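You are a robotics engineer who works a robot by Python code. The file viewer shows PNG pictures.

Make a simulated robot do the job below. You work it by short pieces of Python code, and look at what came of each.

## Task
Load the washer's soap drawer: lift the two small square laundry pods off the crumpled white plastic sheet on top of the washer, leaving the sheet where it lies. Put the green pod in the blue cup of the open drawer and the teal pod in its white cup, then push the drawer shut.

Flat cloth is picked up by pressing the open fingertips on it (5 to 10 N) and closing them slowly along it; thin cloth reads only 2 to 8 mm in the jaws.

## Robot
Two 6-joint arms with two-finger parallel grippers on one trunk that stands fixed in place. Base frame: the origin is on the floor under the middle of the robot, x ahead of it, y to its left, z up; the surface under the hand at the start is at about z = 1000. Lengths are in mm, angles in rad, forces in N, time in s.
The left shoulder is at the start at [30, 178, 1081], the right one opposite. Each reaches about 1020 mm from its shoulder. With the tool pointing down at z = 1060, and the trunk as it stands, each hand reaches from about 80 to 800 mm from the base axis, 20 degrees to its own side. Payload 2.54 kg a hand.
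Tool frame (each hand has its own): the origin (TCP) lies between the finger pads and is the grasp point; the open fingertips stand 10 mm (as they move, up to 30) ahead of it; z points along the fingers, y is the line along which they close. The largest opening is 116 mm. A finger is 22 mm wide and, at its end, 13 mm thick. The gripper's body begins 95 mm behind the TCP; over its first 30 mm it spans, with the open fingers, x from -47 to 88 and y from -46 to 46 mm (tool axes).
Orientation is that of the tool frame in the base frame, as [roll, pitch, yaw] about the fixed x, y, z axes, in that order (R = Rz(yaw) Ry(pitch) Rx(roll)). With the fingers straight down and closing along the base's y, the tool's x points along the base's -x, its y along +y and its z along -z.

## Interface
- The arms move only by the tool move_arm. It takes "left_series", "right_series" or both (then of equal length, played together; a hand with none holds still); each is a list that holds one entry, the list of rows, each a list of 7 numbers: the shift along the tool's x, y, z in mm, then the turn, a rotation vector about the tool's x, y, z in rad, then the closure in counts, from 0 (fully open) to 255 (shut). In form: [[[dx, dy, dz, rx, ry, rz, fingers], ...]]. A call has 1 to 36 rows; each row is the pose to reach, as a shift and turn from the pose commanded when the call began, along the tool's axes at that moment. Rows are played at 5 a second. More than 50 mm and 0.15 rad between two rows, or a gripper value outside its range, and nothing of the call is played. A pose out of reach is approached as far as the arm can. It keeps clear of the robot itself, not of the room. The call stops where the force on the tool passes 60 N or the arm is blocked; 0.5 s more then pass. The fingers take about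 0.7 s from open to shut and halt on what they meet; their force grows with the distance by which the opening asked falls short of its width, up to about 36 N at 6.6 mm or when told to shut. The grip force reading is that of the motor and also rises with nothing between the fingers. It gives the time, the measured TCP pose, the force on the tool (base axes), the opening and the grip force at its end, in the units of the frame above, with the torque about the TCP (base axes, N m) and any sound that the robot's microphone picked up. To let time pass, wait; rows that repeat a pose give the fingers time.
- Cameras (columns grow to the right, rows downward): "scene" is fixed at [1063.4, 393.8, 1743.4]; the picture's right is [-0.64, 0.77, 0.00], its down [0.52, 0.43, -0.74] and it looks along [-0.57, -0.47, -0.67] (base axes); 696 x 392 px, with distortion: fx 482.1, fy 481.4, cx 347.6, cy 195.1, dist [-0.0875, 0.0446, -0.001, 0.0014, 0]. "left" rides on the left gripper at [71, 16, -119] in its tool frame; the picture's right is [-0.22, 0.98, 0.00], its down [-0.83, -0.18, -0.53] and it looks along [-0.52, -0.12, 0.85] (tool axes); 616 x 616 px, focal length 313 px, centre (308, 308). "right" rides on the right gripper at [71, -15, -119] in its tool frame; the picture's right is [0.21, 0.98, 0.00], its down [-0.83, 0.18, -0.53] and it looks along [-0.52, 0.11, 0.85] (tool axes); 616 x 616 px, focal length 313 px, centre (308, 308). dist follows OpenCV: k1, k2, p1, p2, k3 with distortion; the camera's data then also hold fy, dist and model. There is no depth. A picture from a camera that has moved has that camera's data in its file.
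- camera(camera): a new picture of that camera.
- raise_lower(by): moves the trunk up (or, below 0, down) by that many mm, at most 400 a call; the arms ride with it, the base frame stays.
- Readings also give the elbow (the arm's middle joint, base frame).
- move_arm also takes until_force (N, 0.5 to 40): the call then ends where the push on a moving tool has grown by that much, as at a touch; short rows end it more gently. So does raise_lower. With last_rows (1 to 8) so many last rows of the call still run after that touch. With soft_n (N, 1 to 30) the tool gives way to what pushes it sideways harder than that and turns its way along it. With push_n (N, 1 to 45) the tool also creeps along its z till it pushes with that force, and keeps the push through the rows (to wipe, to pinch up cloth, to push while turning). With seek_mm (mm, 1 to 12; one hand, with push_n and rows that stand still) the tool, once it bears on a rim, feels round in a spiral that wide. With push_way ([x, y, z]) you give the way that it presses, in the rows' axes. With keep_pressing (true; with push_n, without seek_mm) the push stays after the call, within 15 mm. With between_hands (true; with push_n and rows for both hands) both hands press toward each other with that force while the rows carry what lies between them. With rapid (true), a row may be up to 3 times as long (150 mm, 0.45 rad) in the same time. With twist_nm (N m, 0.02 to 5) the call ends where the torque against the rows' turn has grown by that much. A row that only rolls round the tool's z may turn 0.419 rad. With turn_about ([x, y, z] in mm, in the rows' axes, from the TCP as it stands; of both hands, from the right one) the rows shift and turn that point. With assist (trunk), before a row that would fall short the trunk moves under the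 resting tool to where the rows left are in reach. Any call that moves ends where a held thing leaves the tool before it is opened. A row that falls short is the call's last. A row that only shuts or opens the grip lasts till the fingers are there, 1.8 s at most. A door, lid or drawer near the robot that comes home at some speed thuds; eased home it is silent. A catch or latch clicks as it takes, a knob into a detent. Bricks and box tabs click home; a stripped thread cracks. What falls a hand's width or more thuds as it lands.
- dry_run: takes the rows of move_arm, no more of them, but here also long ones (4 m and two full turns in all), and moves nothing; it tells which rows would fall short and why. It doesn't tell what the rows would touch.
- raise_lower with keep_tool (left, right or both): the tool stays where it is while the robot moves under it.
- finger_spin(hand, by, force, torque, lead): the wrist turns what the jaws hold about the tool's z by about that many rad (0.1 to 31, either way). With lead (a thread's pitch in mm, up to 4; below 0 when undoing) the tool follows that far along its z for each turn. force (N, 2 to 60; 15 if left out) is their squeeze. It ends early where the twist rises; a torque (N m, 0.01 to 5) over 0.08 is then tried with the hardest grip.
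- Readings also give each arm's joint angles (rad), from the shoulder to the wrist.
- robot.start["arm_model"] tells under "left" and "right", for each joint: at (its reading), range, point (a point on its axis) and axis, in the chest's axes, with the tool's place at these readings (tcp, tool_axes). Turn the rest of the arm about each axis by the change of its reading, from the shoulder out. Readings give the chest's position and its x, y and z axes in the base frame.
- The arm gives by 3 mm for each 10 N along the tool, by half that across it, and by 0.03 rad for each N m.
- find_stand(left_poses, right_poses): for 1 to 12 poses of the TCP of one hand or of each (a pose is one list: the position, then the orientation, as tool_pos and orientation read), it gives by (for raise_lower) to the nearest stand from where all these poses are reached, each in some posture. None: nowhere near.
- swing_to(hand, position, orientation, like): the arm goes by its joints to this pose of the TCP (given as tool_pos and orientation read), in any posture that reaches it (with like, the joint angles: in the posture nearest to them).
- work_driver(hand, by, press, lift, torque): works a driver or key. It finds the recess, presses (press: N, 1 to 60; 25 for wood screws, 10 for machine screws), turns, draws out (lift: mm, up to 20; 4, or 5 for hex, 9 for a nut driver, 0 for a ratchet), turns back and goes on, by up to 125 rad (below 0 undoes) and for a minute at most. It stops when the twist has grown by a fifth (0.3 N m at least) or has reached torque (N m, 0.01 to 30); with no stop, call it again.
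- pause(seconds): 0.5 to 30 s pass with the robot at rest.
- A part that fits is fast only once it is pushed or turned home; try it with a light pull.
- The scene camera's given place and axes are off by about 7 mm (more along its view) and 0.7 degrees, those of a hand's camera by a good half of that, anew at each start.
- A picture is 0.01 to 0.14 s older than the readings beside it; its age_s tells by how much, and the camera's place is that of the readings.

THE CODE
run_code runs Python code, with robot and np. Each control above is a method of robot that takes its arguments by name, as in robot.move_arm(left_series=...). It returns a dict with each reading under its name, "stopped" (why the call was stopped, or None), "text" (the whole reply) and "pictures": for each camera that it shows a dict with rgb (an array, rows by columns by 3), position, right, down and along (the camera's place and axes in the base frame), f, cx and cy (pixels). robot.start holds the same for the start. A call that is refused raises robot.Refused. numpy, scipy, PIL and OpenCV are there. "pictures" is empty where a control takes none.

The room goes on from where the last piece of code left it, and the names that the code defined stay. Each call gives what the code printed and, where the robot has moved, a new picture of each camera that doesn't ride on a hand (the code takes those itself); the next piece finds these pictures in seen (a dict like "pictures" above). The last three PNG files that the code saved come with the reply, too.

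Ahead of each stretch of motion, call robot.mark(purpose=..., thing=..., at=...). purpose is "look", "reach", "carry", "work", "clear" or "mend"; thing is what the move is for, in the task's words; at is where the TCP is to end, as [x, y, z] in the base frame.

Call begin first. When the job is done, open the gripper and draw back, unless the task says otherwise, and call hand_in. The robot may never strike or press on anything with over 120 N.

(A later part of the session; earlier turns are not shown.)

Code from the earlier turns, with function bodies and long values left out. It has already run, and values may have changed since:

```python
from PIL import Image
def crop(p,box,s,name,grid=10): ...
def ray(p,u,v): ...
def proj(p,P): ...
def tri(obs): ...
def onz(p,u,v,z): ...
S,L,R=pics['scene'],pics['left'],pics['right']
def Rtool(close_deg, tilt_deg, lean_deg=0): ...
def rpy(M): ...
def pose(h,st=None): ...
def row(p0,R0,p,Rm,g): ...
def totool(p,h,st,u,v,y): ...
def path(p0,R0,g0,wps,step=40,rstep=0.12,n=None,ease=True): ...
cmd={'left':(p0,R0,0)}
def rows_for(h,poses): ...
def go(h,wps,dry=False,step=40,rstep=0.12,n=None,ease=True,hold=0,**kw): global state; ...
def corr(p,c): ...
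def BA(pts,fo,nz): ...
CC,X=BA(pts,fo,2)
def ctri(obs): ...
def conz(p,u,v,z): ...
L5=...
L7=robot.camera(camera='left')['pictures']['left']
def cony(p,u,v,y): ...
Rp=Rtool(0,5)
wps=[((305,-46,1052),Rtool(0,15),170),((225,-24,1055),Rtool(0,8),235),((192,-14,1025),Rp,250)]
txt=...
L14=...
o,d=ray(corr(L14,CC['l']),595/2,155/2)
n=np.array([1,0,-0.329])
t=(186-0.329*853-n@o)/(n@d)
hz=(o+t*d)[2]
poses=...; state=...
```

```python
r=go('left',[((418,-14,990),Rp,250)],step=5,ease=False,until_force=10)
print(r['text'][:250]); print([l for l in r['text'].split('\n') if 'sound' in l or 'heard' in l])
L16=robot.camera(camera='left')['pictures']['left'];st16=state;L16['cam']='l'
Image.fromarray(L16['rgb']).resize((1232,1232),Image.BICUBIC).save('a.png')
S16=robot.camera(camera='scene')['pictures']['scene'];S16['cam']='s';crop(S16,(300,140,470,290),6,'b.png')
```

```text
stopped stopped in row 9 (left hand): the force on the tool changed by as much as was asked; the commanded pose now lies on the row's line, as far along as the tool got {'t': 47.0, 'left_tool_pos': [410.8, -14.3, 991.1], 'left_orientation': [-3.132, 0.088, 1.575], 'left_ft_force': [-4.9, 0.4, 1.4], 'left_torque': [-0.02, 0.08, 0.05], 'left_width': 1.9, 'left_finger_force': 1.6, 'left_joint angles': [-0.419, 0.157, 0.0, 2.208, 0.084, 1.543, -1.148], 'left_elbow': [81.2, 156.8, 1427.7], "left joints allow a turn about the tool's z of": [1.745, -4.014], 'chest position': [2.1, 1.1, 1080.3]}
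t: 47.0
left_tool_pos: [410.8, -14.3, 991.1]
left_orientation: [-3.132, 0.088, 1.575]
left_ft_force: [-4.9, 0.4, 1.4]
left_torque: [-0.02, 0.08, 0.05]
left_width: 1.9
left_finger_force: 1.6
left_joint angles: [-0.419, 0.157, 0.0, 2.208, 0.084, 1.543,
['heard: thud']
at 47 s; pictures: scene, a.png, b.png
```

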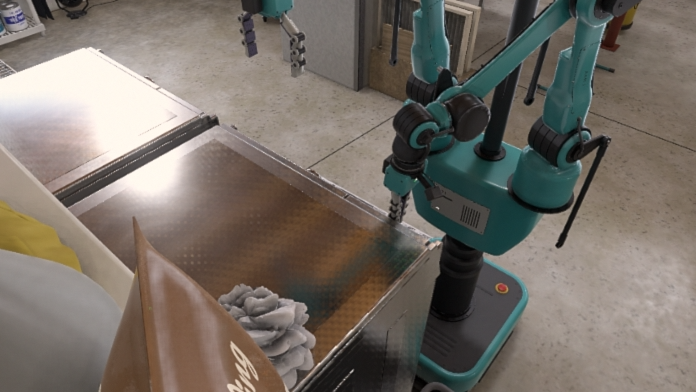

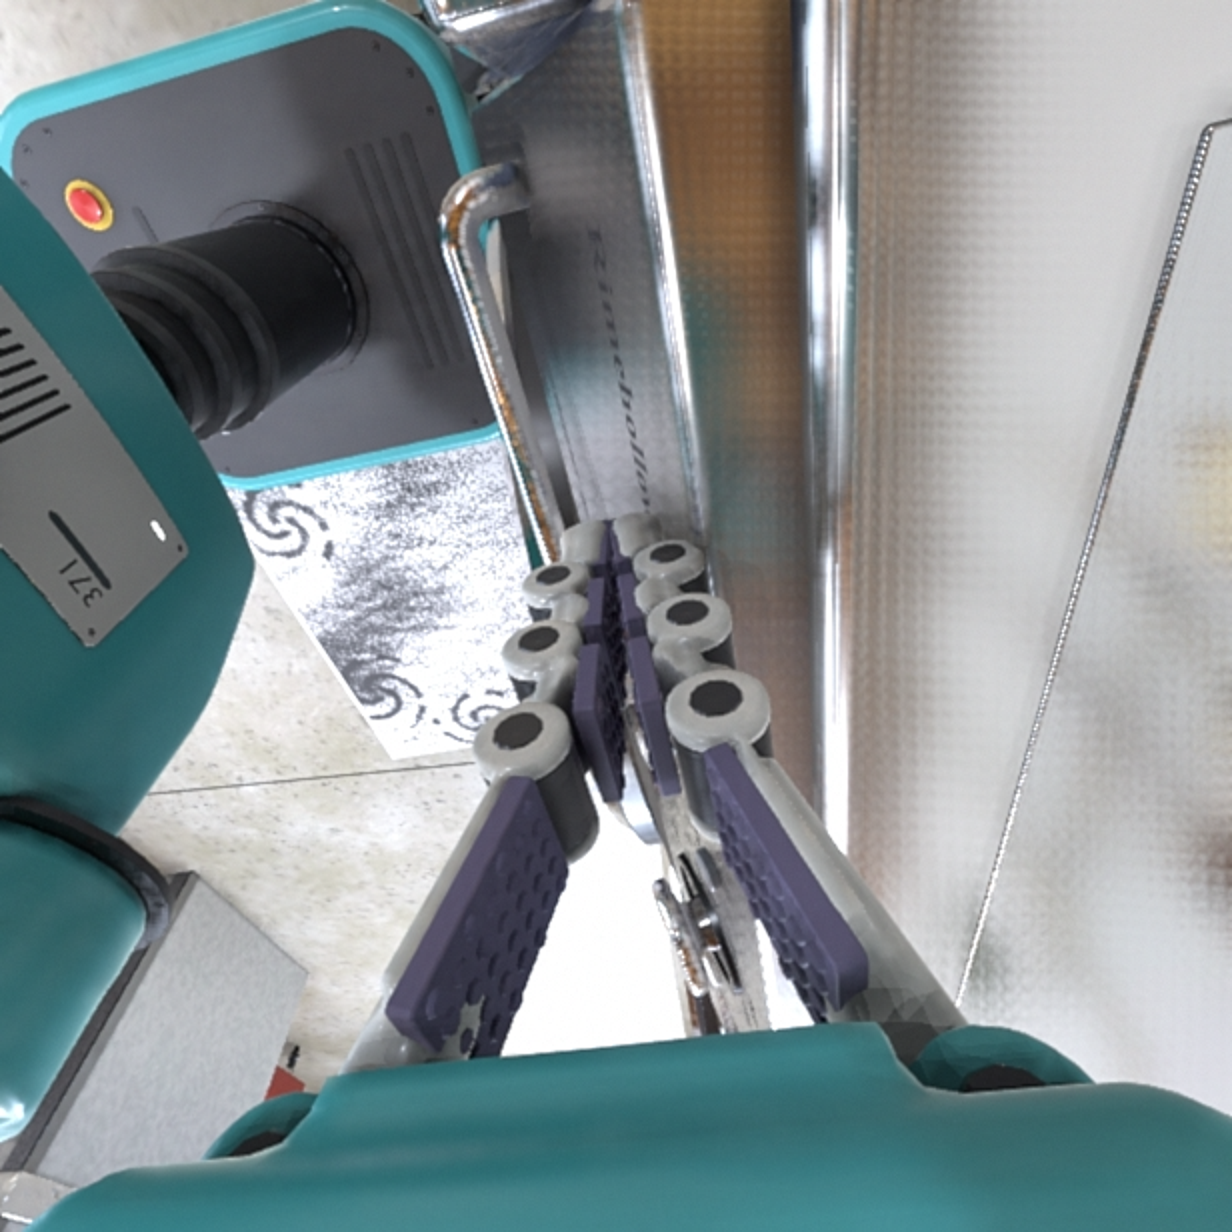

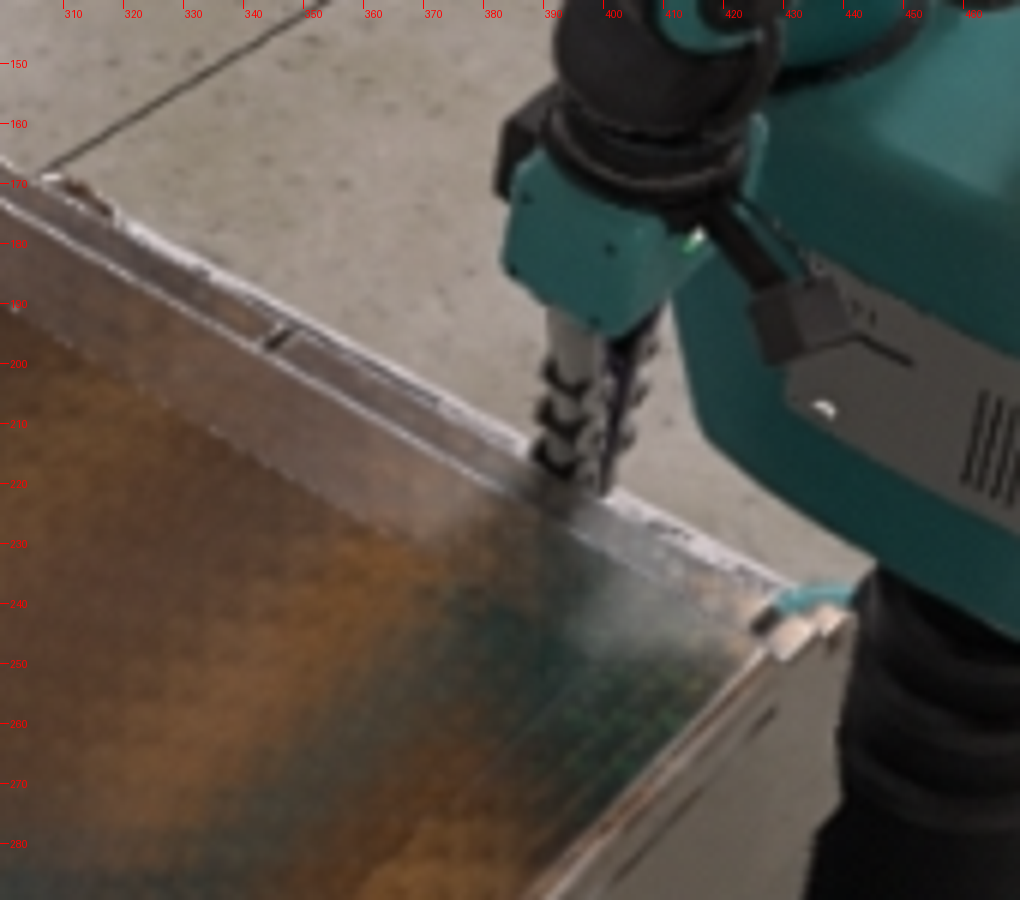

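```python
p,M,g=cmd['left']
end=np.array([375,30,1160.])
robot.mark(purpose='clear',thing='soap drawer',at=list(map(float,end)))
poses=[(p+[-10,0,3],Rp,250),(p+[-24,2,28],Rp,250),(p+[-32,12,66],Rp,215),(p+[-35,25,108],Rp,130),(p+[-36,37,146],Rp,45),(end,Rp,0)]
r=robot.move_arm(left_series=[rows_for('left',poses)]);state=r;cmd['left']=poses[-1]
print(r['stopped'],r['text'][:200],[l for l in r['text'].split('\n') if 'heard' in l])
L17=robot.camera(camera='left')['pictures']['left']
Image.fromarray(L17['rgb']).resize((1232,1232),Image.BICUBIC).save('a.png')
R17=robot.camera(camera='right')['pictures']['right']
Image.fromarray(np.hstack([R['rgb'],R17['rgb']])).resize((1848,924),Image.BICUBIC).save('c.png')
S17=robot.camera(camera='scene')['pictures']['scene']
Image.fromarray(np.hstack([S['rgb'][150:392,190:470],S17['rgb'][150:392,190:470]])).resize((1680,726),Image.BICUBIC).save('b.png')
```

```text
None t: 48.8
left_tool_pos: [374.0, 30.1, 1158.6]
left_orientation: [3.127, 0.088, 1.567]
left_ft_force: [0.3, 0.7, 0.3]
left_torque: [-0.01, 0.0, -0.03]
left_width: 116.0
left_finger_force: 0.1
left_joint []
at 49 s; pictures: scene, a.png, c.png, b.png
```

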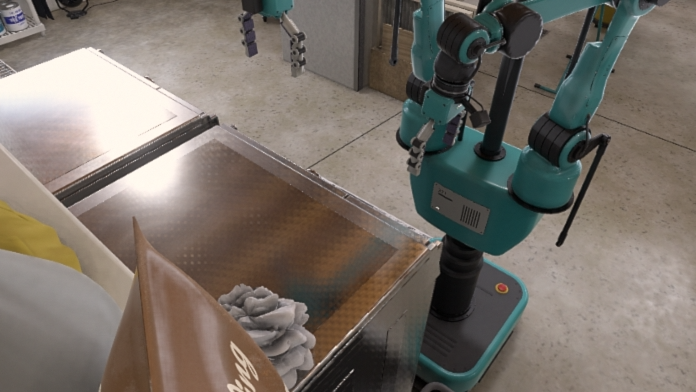

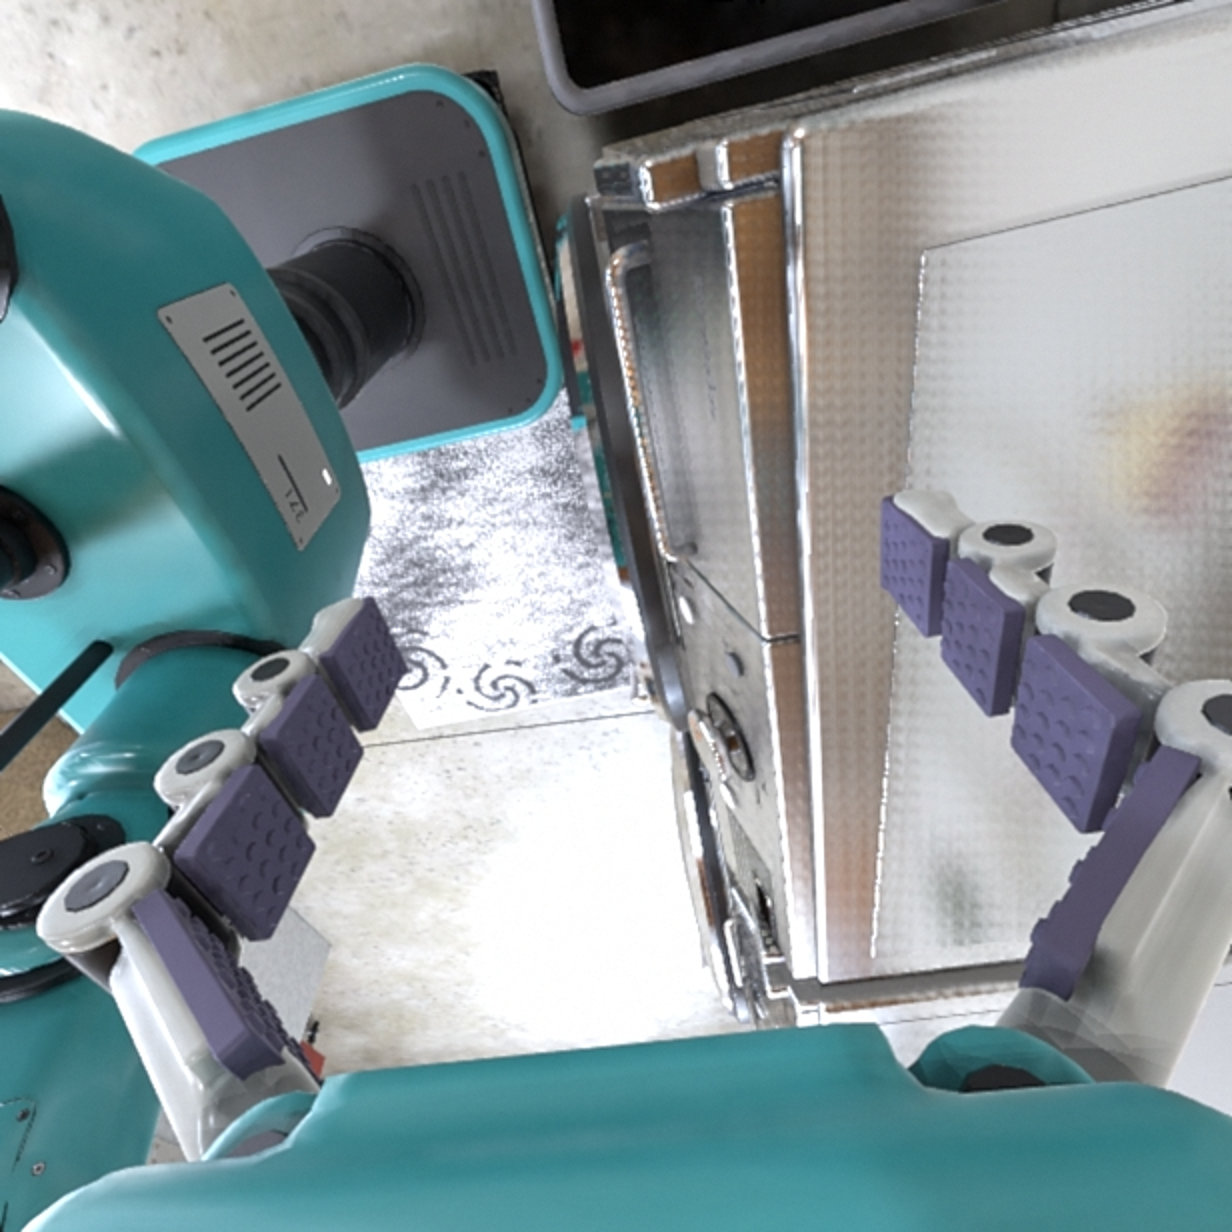

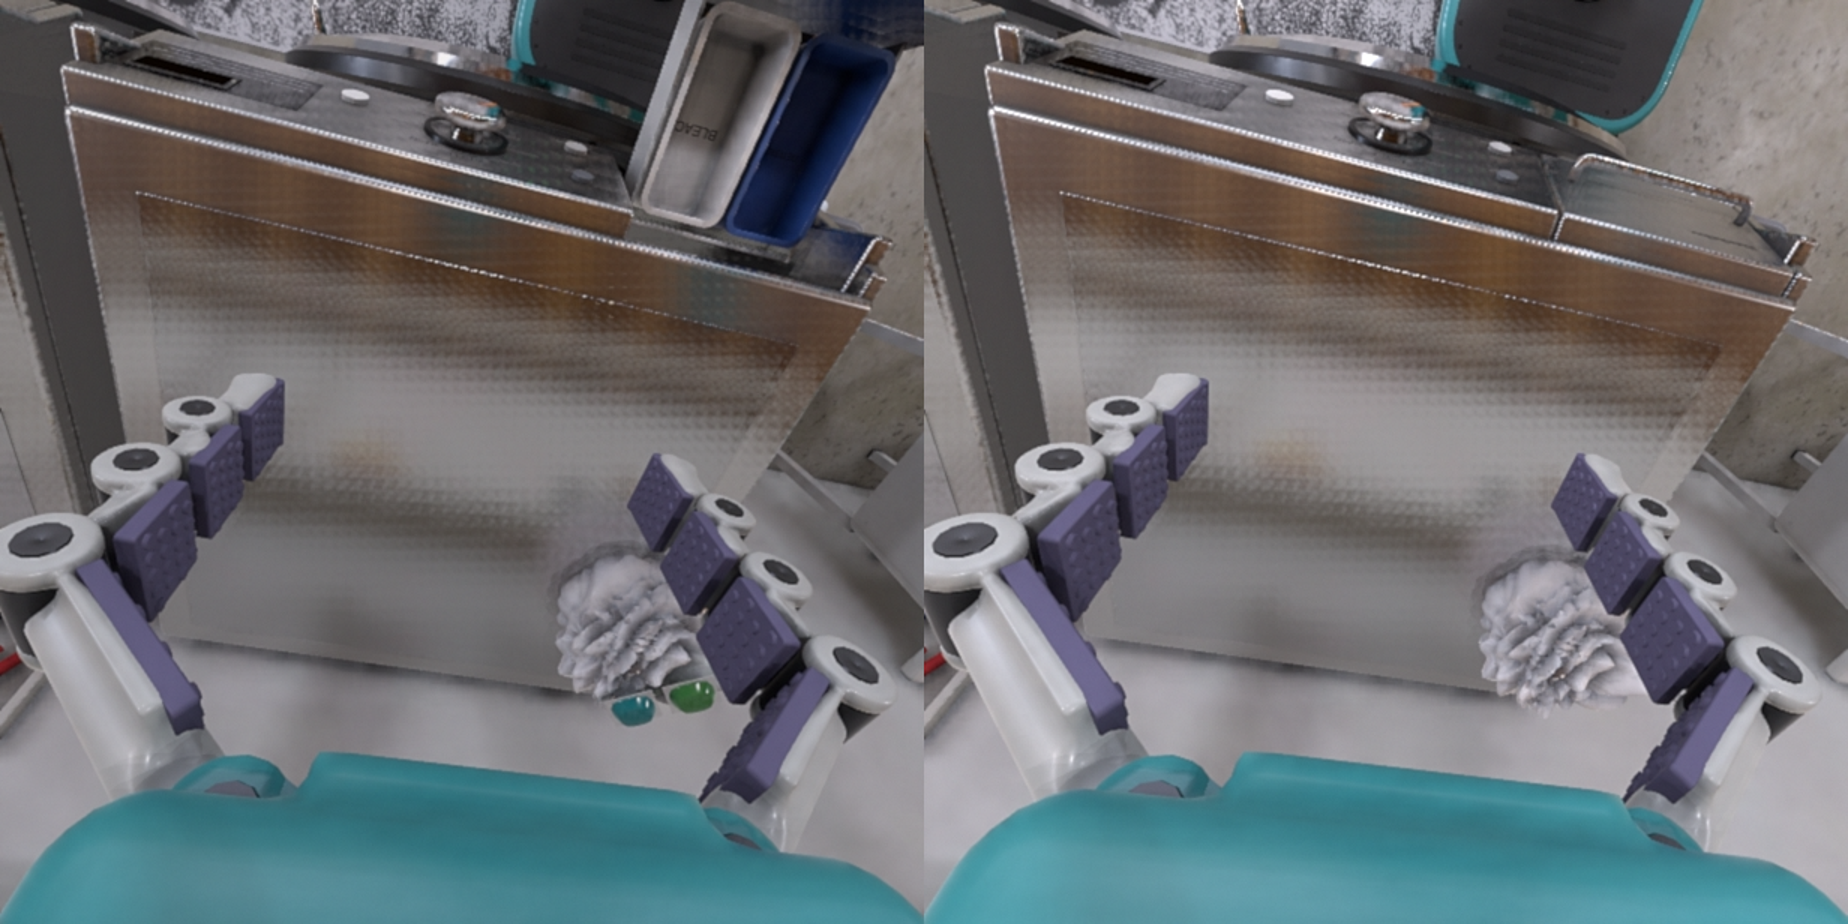

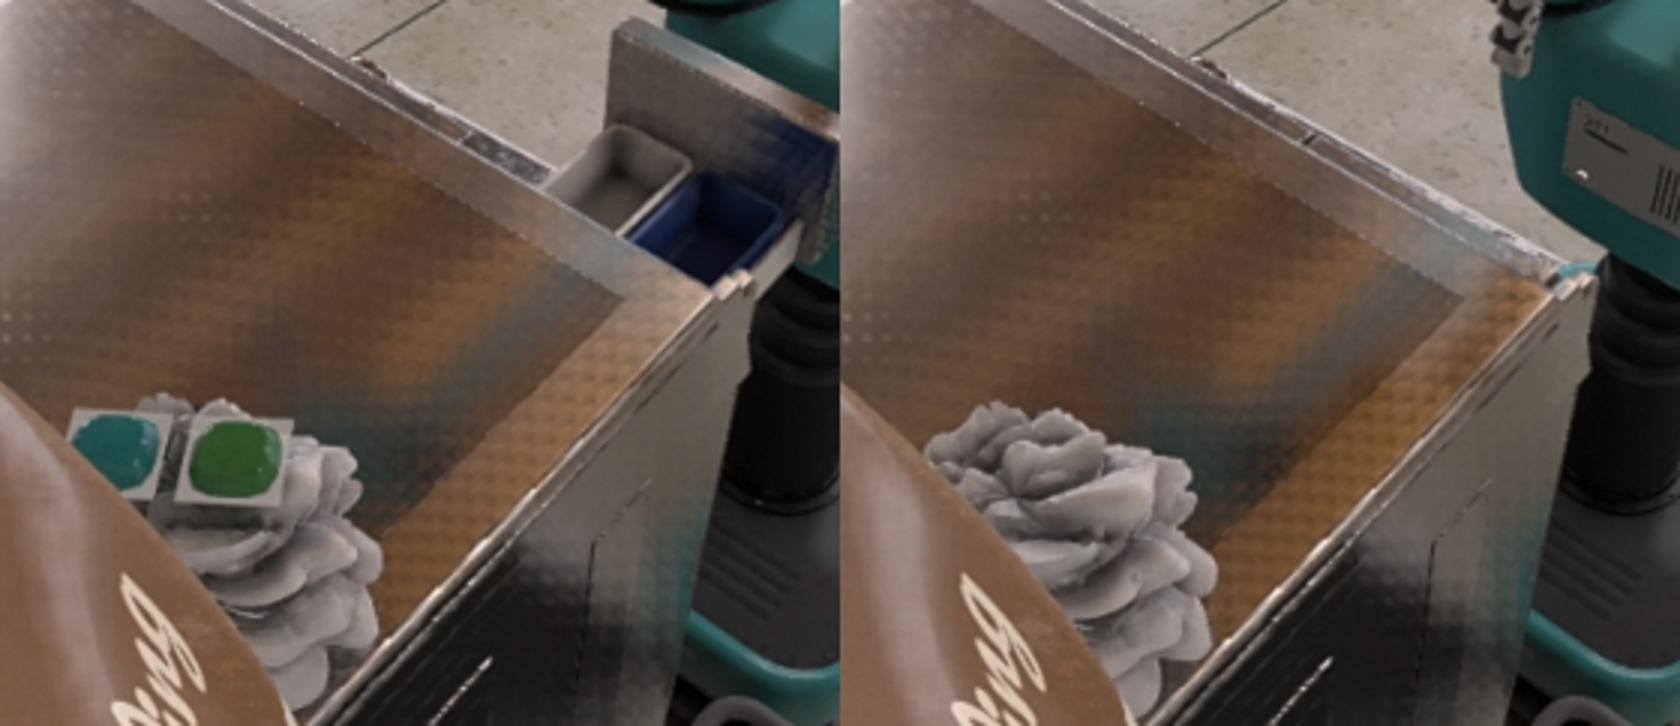

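Request:
hand_in()

```text
Handed in.
```

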